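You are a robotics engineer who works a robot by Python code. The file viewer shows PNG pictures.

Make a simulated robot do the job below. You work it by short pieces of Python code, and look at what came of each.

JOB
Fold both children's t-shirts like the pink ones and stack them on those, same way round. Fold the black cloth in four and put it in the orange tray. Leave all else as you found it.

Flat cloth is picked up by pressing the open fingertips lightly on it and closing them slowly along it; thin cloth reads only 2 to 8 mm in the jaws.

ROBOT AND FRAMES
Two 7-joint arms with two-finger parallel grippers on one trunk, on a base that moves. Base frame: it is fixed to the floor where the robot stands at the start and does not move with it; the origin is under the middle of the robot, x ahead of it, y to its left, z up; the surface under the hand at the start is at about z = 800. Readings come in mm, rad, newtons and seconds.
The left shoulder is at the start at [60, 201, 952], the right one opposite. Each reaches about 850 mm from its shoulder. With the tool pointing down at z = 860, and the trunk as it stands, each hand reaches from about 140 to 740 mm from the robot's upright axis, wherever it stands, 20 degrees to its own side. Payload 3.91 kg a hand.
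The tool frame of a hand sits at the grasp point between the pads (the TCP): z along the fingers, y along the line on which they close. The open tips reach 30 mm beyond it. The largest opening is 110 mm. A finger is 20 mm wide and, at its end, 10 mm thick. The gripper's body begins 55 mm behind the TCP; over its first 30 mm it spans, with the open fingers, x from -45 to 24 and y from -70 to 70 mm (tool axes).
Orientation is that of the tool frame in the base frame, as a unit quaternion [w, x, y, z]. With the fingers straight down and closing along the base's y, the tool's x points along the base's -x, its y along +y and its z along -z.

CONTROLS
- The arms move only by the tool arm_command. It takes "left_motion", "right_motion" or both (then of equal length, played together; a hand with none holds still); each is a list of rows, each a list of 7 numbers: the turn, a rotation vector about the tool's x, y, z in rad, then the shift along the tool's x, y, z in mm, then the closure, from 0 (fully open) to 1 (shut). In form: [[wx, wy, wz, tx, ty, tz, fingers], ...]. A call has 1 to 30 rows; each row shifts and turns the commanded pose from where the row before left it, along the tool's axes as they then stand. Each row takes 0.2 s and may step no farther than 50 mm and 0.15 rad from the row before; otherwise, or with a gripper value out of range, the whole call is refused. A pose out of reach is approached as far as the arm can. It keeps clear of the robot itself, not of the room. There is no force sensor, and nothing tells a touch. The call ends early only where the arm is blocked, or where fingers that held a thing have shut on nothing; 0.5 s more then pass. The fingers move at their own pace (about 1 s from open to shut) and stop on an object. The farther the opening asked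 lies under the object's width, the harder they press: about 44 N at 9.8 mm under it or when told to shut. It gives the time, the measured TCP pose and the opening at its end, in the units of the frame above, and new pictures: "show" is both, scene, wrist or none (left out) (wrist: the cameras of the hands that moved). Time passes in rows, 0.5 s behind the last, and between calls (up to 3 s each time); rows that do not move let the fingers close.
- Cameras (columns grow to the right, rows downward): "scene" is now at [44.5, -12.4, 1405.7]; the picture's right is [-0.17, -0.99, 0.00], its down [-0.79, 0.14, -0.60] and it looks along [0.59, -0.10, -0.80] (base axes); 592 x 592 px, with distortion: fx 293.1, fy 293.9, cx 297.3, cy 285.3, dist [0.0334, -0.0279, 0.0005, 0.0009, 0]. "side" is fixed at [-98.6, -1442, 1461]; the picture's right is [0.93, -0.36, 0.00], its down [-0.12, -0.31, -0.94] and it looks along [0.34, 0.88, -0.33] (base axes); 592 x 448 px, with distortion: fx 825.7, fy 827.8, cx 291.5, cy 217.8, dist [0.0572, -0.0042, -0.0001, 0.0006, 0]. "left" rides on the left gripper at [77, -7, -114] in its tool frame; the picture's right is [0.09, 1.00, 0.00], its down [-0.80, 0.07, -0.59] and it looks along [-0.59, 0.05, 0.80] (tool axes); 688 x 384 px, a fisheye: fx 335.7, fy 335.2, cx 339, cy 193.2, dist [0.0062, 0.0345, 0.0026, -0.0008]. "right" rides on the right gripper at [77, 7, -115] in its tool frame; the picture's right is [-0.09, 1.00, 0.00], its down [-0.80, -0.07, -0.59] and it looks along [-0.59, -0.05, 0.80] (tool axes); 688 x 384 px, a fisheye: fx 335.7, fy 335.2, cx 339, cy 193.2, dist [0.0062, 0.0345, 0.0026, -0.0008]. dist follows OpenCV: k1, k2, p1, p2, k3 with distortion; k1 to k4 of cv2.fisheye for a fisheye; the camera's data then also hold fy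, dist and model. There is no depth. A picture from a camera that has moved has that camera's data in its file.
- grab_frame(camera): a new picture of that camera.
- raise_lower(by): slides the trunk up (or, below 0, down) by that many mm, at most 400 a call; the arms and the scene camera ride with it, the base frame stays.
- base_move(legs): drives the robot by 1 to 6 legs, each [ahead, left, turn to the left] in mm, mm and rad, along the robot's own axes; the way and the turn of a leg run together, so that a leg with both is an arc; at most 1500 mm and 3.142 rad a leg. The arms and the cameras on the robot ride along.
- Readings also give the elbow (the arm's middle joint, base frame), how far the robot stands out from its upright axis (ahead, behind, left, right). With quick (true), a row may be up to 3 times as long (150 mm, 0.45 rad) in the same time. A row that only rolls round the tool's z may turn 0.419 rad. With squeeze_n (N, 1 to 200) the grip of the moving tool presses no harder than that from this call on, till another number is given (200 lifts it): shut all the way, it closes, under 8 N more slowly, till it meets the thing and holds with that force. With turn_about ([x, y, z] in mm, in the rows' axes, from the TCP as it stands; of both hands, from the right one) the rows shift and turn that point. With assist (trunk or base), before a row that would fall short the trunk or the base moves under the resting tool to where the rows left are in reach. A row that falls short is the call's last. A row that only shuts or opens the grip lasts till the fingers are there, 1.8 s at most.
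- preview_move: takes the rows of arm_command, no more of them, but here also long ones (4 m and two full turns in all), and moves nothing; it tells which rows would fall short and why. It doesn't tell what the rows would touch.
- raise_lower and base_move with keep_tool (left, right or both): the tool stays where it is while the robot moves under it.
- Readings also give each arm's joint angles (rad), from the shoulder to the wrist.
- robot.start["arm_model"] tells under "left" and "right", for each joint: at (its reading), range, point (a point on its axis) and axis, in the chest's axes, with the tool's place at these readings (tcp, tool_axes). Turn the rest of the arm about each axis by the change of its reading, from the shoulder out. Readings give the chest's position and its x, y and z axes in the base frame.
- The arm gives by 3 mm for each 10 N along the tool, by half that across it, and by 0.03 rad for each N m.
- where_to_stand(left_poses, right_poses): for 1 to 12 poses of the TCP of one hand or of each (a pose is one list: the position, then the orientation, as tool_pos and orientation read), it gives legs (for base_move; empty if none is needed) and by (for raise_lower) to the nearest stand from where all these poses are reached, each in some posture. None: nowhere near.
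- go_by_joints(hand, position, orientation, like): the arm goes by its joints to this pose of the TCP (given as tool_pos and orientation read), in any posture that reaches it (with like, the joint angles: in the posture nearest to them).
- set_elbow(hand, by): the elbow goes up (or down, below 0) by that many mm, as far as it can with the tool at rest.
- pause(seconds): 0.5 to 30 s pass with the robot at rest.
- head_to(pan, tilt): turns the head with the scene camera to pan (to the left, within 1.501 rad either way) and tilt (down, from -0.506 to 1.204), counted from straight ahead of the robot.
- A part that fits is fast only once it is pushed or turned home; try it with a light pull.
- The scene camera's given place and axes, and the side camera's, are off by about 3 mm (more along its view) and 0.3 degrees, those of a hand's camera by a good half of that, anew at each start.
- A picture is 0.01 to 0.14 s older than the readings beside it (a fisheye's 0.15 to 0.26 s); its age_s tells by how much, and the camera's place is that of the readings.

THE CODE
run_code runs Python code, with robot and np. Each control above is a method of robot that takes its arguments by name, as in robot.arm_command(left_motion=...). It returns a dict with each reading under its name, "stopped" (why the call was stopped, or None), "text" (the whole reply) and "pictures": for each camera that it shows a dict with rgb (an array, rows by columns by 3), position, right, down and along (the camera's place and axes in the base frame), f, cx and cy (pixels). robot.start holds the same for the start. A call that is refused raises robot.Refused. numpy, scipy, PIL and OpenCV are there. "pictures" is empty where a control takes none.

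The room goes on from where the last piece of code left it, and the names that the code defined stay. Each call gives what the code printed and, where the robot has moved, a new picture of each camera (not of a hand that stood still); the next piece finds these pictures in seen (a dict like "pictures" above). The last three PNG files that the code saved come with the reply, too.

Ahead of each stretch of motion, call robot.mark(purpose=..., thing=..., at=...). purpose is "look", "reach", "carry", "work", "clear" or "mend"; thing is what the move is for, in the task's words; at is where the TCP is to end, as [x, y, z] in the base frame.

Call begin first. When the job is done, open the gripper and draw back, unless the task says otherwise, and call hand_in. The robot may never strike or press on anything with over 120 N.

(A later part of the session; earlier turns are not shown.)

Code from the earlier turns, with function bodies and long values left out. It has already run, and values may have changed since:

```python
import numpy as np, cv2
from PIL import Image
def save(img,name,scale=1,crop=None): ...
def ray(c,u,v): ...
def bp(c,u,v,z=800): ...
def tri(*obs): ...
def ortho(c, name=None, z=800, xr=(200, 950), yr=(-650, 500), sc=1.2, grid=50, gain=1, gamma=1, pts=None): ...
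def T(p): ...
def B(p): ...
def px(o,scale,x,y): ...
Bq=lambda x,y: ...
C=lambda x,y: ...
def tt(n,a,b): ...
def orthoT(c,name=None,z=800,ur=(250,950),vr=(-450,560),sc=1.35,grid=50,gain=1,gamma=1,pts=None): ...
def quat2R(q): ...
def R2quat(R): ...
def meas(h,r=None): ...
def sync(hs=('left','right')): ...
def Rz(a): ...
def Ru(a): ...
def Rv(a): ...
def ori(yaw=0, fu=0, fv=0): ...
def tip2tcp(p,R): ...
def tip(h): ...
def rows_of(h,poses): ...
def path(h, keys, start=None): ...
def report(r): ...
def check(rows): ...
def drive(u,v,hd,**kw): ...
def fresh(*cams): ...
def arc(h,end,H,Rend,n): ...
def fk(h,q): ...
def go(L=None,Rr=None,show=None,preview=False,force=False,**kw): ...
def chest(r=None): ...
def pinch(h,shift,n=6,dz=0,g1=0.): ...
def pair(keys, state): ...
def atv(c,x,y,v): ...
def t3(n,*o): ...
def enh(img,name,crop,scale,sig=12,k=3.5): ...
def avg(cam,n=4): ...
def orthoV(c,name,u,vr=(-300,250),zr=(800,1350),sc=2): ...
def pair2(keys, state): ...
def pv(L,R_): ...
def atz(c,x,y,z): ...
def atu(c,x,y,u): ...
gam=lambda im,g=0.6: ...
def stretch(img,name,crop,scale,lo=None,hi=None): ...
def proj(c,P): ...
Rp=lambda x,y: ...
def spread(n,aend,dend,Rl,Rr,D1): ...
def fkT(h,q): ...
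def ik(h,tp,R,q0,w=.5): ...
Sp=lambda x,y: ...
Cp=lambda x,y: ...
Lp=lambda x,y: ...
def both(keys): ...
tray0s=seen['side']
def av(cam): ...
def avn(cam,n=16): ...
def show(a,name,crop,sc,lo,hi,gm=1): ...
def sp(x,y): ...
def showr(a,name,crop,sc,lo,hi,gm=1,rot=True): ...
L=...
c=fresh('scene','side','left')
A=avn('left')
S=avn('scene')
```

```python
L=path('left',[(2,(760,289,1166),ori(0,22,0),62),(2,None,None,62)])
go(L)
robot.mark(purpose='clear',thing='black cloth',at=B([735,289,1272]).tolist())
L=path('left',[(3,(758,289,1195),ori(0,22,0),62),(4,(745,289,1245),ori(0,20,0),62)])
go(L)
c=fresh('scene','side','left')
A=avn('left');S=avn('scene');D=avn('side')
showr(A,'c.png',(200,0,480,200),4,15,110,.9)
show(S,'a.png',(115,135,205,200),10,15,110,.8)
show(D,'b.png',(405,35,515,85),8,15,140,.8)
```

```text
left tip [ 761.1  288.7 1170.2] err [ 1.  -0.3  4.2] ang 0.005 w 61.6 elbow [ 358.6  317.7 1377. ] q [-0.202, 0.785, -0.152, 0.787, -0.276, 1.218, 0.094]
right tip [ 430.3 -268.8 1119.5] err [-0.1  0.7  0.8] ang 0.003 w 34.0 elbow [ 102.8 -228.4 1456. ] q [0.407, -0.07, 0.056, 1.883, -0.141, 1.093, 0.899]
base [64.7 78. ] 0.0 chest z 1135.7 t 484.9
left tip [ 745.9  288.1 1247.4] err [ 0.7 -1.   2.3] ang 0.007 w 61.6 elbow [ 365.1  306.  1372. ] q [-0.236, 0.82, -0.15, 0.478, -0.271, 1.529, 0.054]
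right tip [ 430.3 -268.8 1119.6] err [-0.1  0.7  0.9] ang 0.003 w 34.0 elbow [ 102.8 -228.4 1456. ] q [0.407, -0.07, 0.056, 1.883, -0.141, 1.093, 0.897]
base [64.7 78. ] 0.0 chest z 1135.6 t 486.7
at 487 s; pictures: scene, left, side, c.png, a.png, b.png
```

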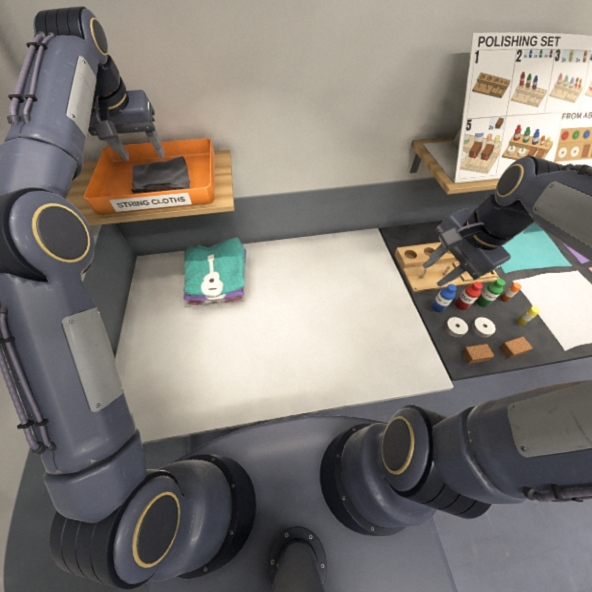

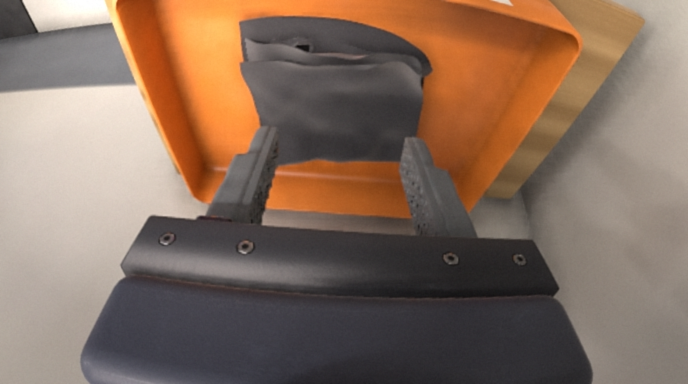

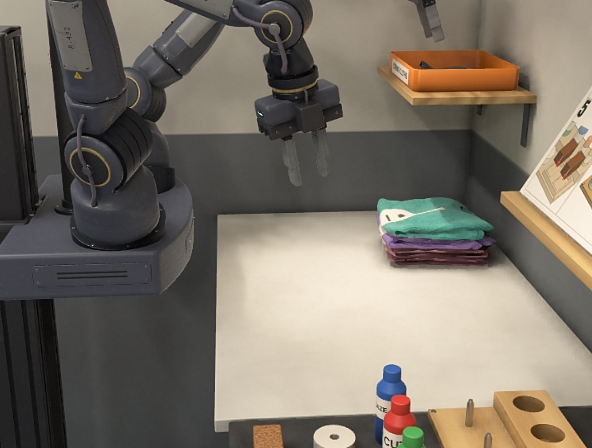

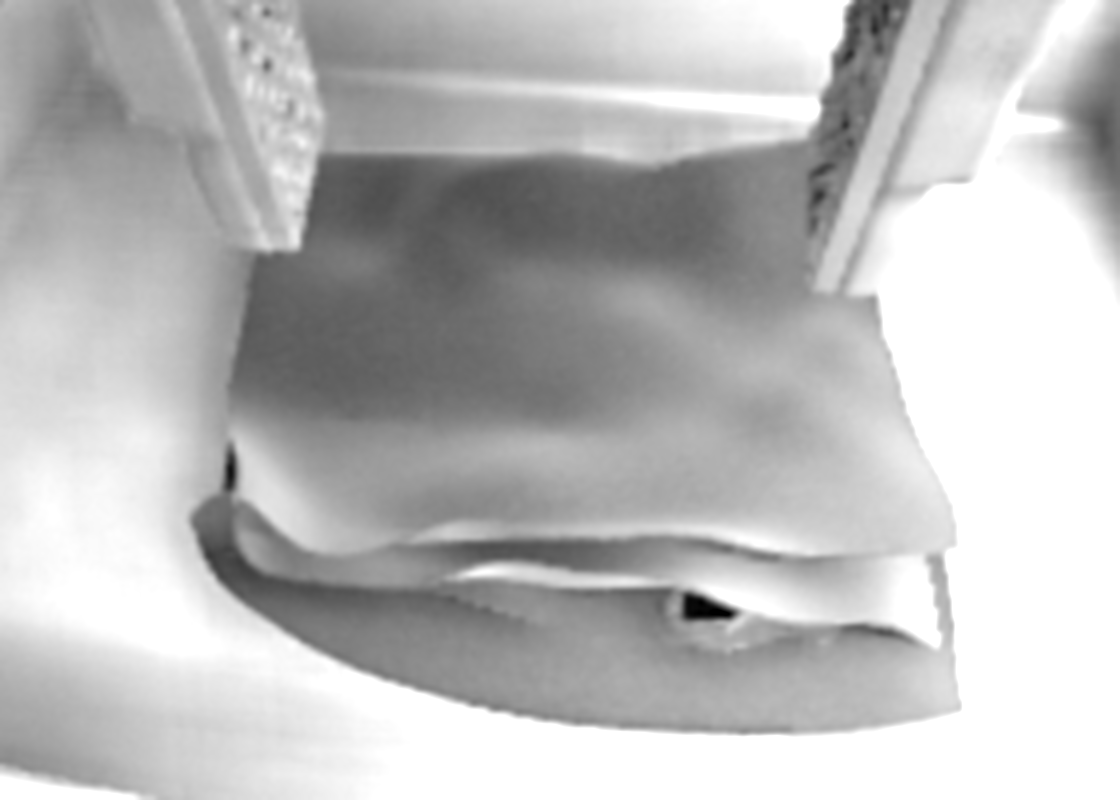

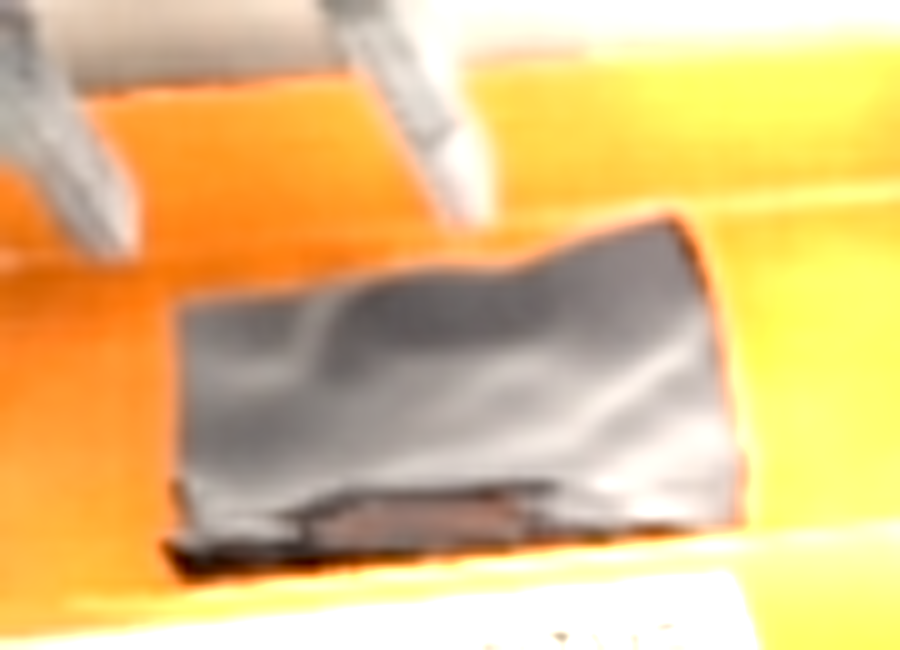

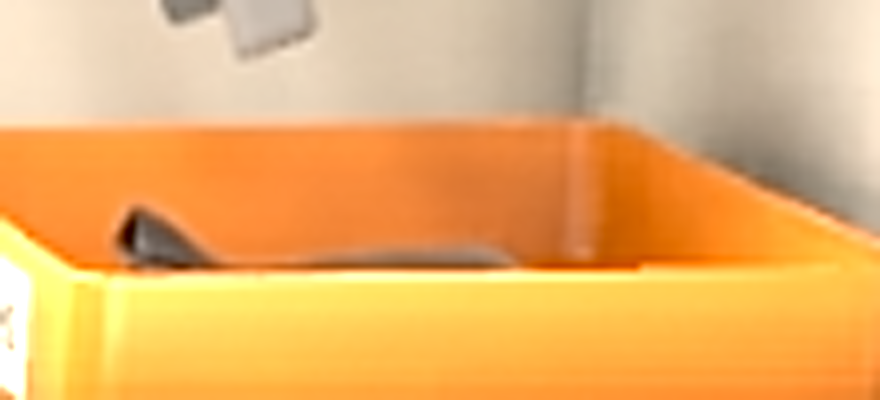

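```python
cc=dict(c[2]);cc['rgb']=(np.clip((A-8)/120,0,1)**.7*255).astype(np.uint8)
orthoT(cc,'a.png',z=1172,ur=(670,900),vr=(150,420),sc=3.5,grid=25)
t3('topcorner',(c[2],480-237/4,200-497/4),(c[1],405+137/8,35+208/8))
t3('topcorner',(c[2],480-237/4,200-497/4),(c[0],115+178/10,135+482/10))
t3('top right corner',(c[2],480-955/4,200-543/4),(c[0],115+745/10,135+465/10))
for x,y in [(445,66),(462,66),(455,66.3)]: print(atv(c[1],x,y,290).round(),atv(c[1],x,y,335).round())
d=np.abs(c[1]['rgb'].astype(float)-tray0s['rgb'].astype(float)).mean(2)
save(np.clip(d*5,0,255).astype(np.uint8),'b.png',4,(360,20,560,130))
```

```text
topcorner [ 737.1  334.4 1192.1] [1.7, 1.7]
topcorner [ 735.6  330.  1198.2] [2.7, 2.7]
top right corner [ 760.9  216.1 1169.5] [4.1, 4.1]
[ 774.  290. 1187.] [ 786.  335. 1180.]
[ 810.  290. 1186.] [ 823.  335. 1179.]
[ 795.  290. 1186.] [ 808.  335. 1179.]
at 487 s; pictures: a.png, b.png
```

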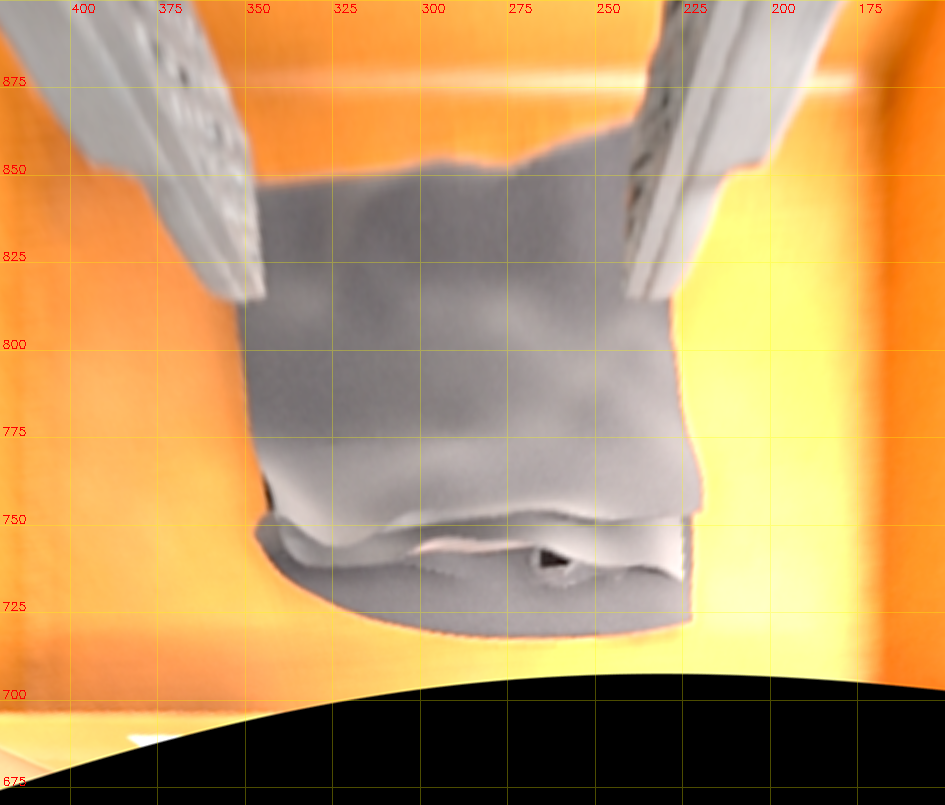

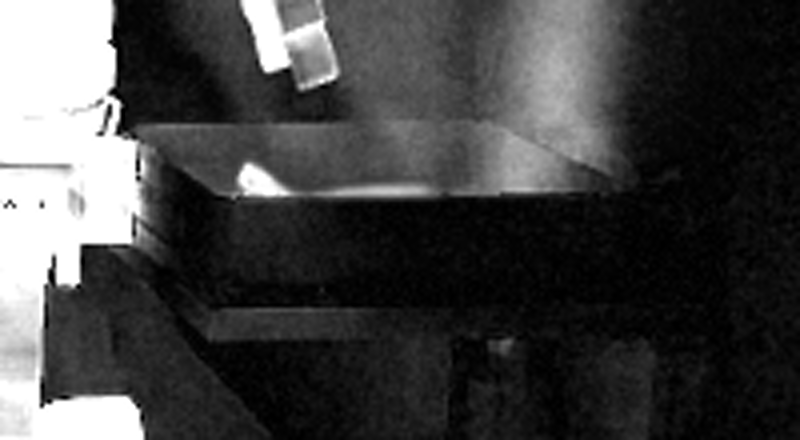

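```python
robot.mark(purpose='clear',thing='black cloth',at=B([515,200,1275]).tolist())
L=path('left',[(4,(675,278,1268),ori(0,18,0),85),(7,(520,200,1245),ori(0,10,0),110)])
Rr=path('right',[(11,None,None,110)])
go(L,Rr)
c=fresh('scene','side','left')
S=avn('scene');D=avn('side');A=avn('left')
show(D,'b.png',(350,170,520,290),6,10,220,.8)
show(S,'a.png',(60,110,300,330),4,10,220,.8)
show(A,'c.png',(150,0,550,240),2.5,10,220,.8)
```

```text
left tip [ 520.6  200.2 1245.8] err [0.4 0.2 0.8] ang 0.008 w 109.6 elbow [ 200.8  344.7 1459. ] q [-0.593, 0.272, -0.12, 1.403, -0.365, 1.468, 0.48]
right tip [ 430.5 -268.9 1120.1] err [0.3 0.4 1.4] ang 0.006 w 110.0 elbow [ 104.  -229.1 1456. ] q [0.405, -0.065, 0.056, 1.876, -0.141, 1.1, 0.897]
base [64.7 78. ] 0.0 chest z 1135.6 t 489.4
at 489 s; pictures: scene, right, left, side, b.png, a.png, c.png
```

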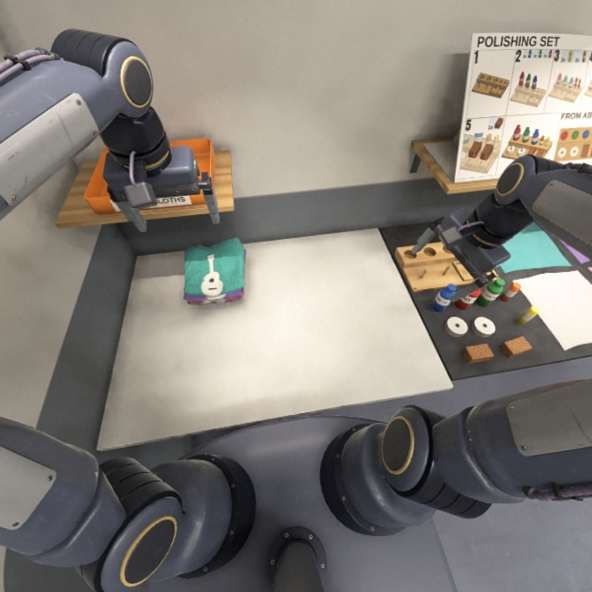

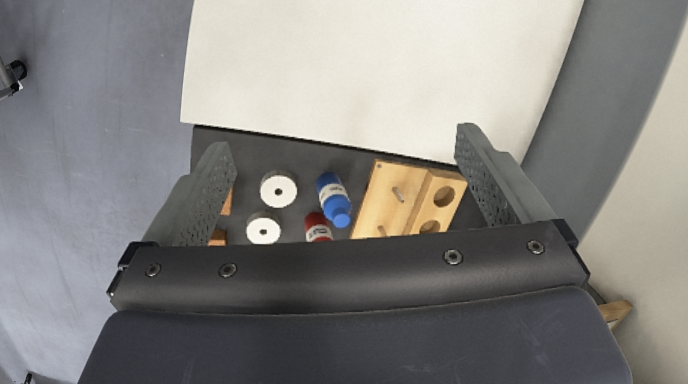

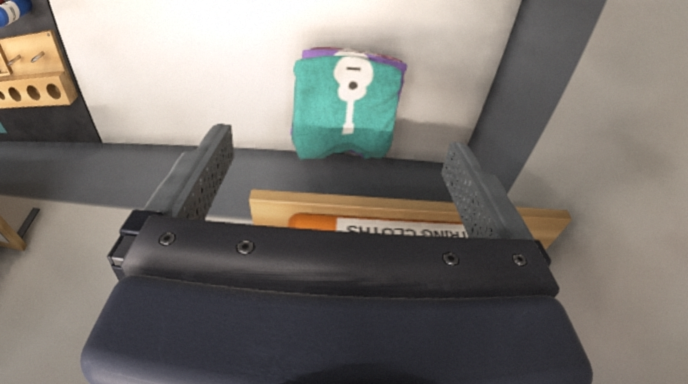

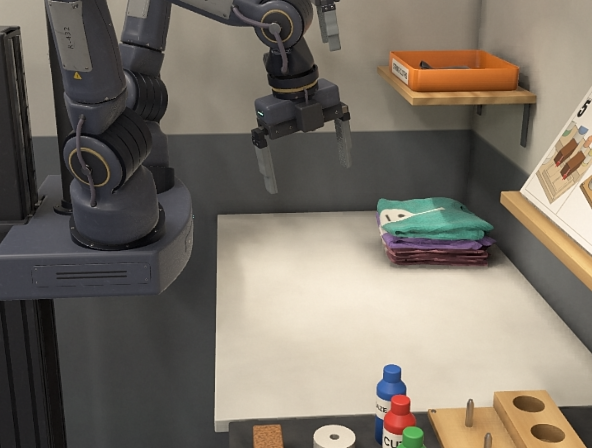

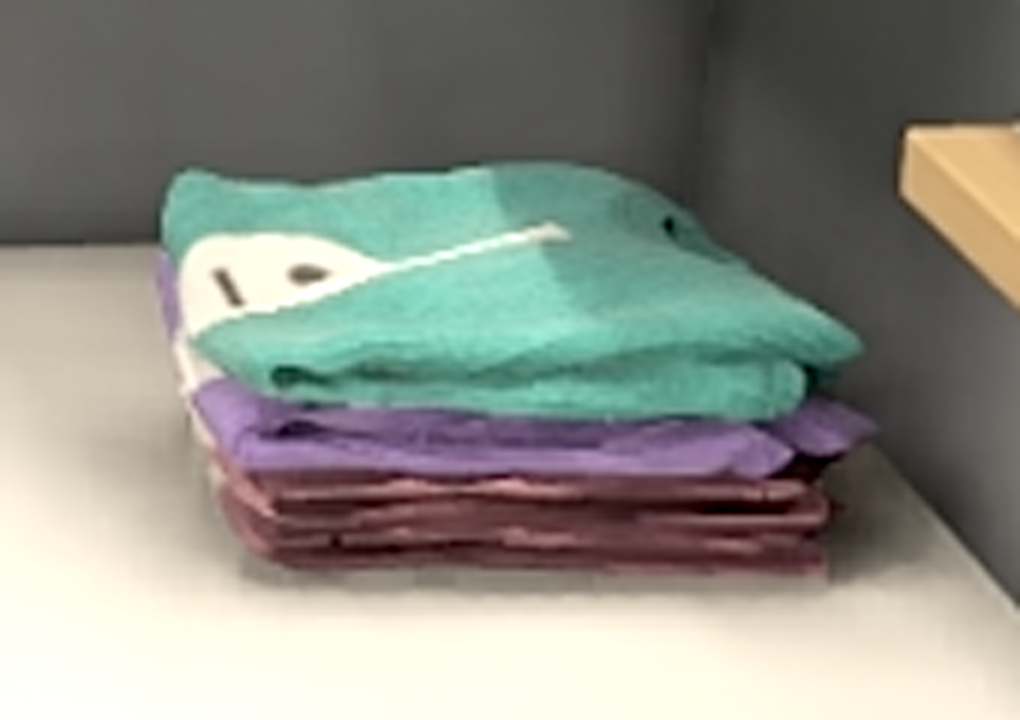

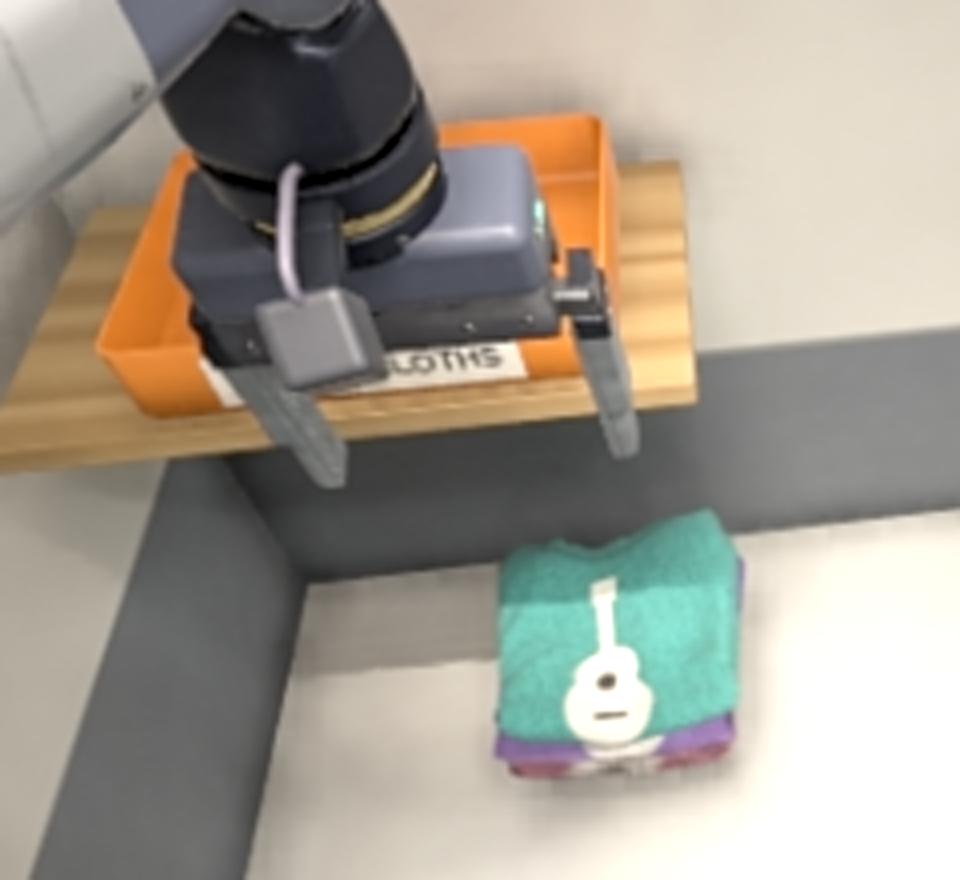

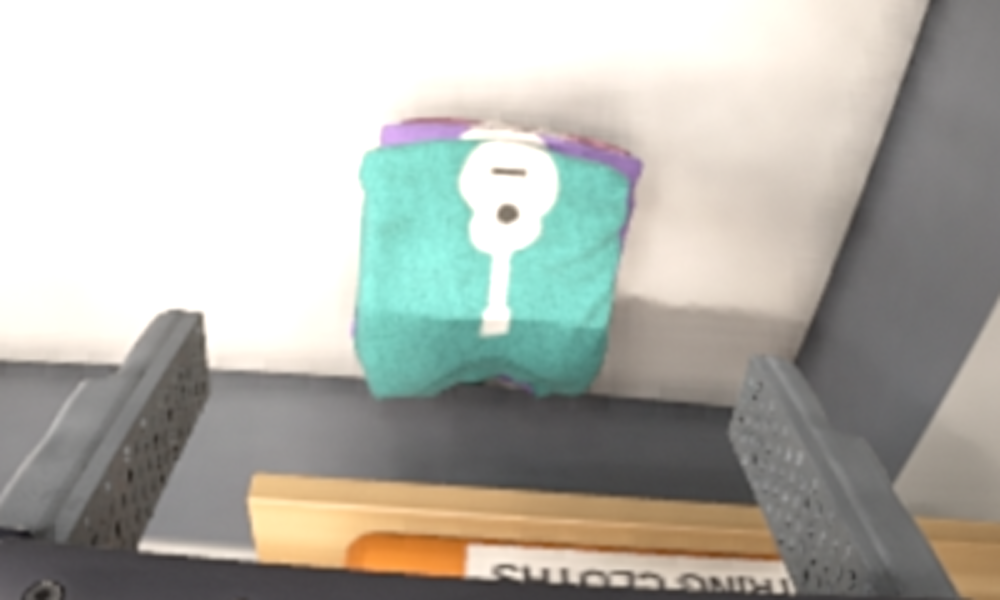

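Request:
hand_in()

```text
Handed in.
```

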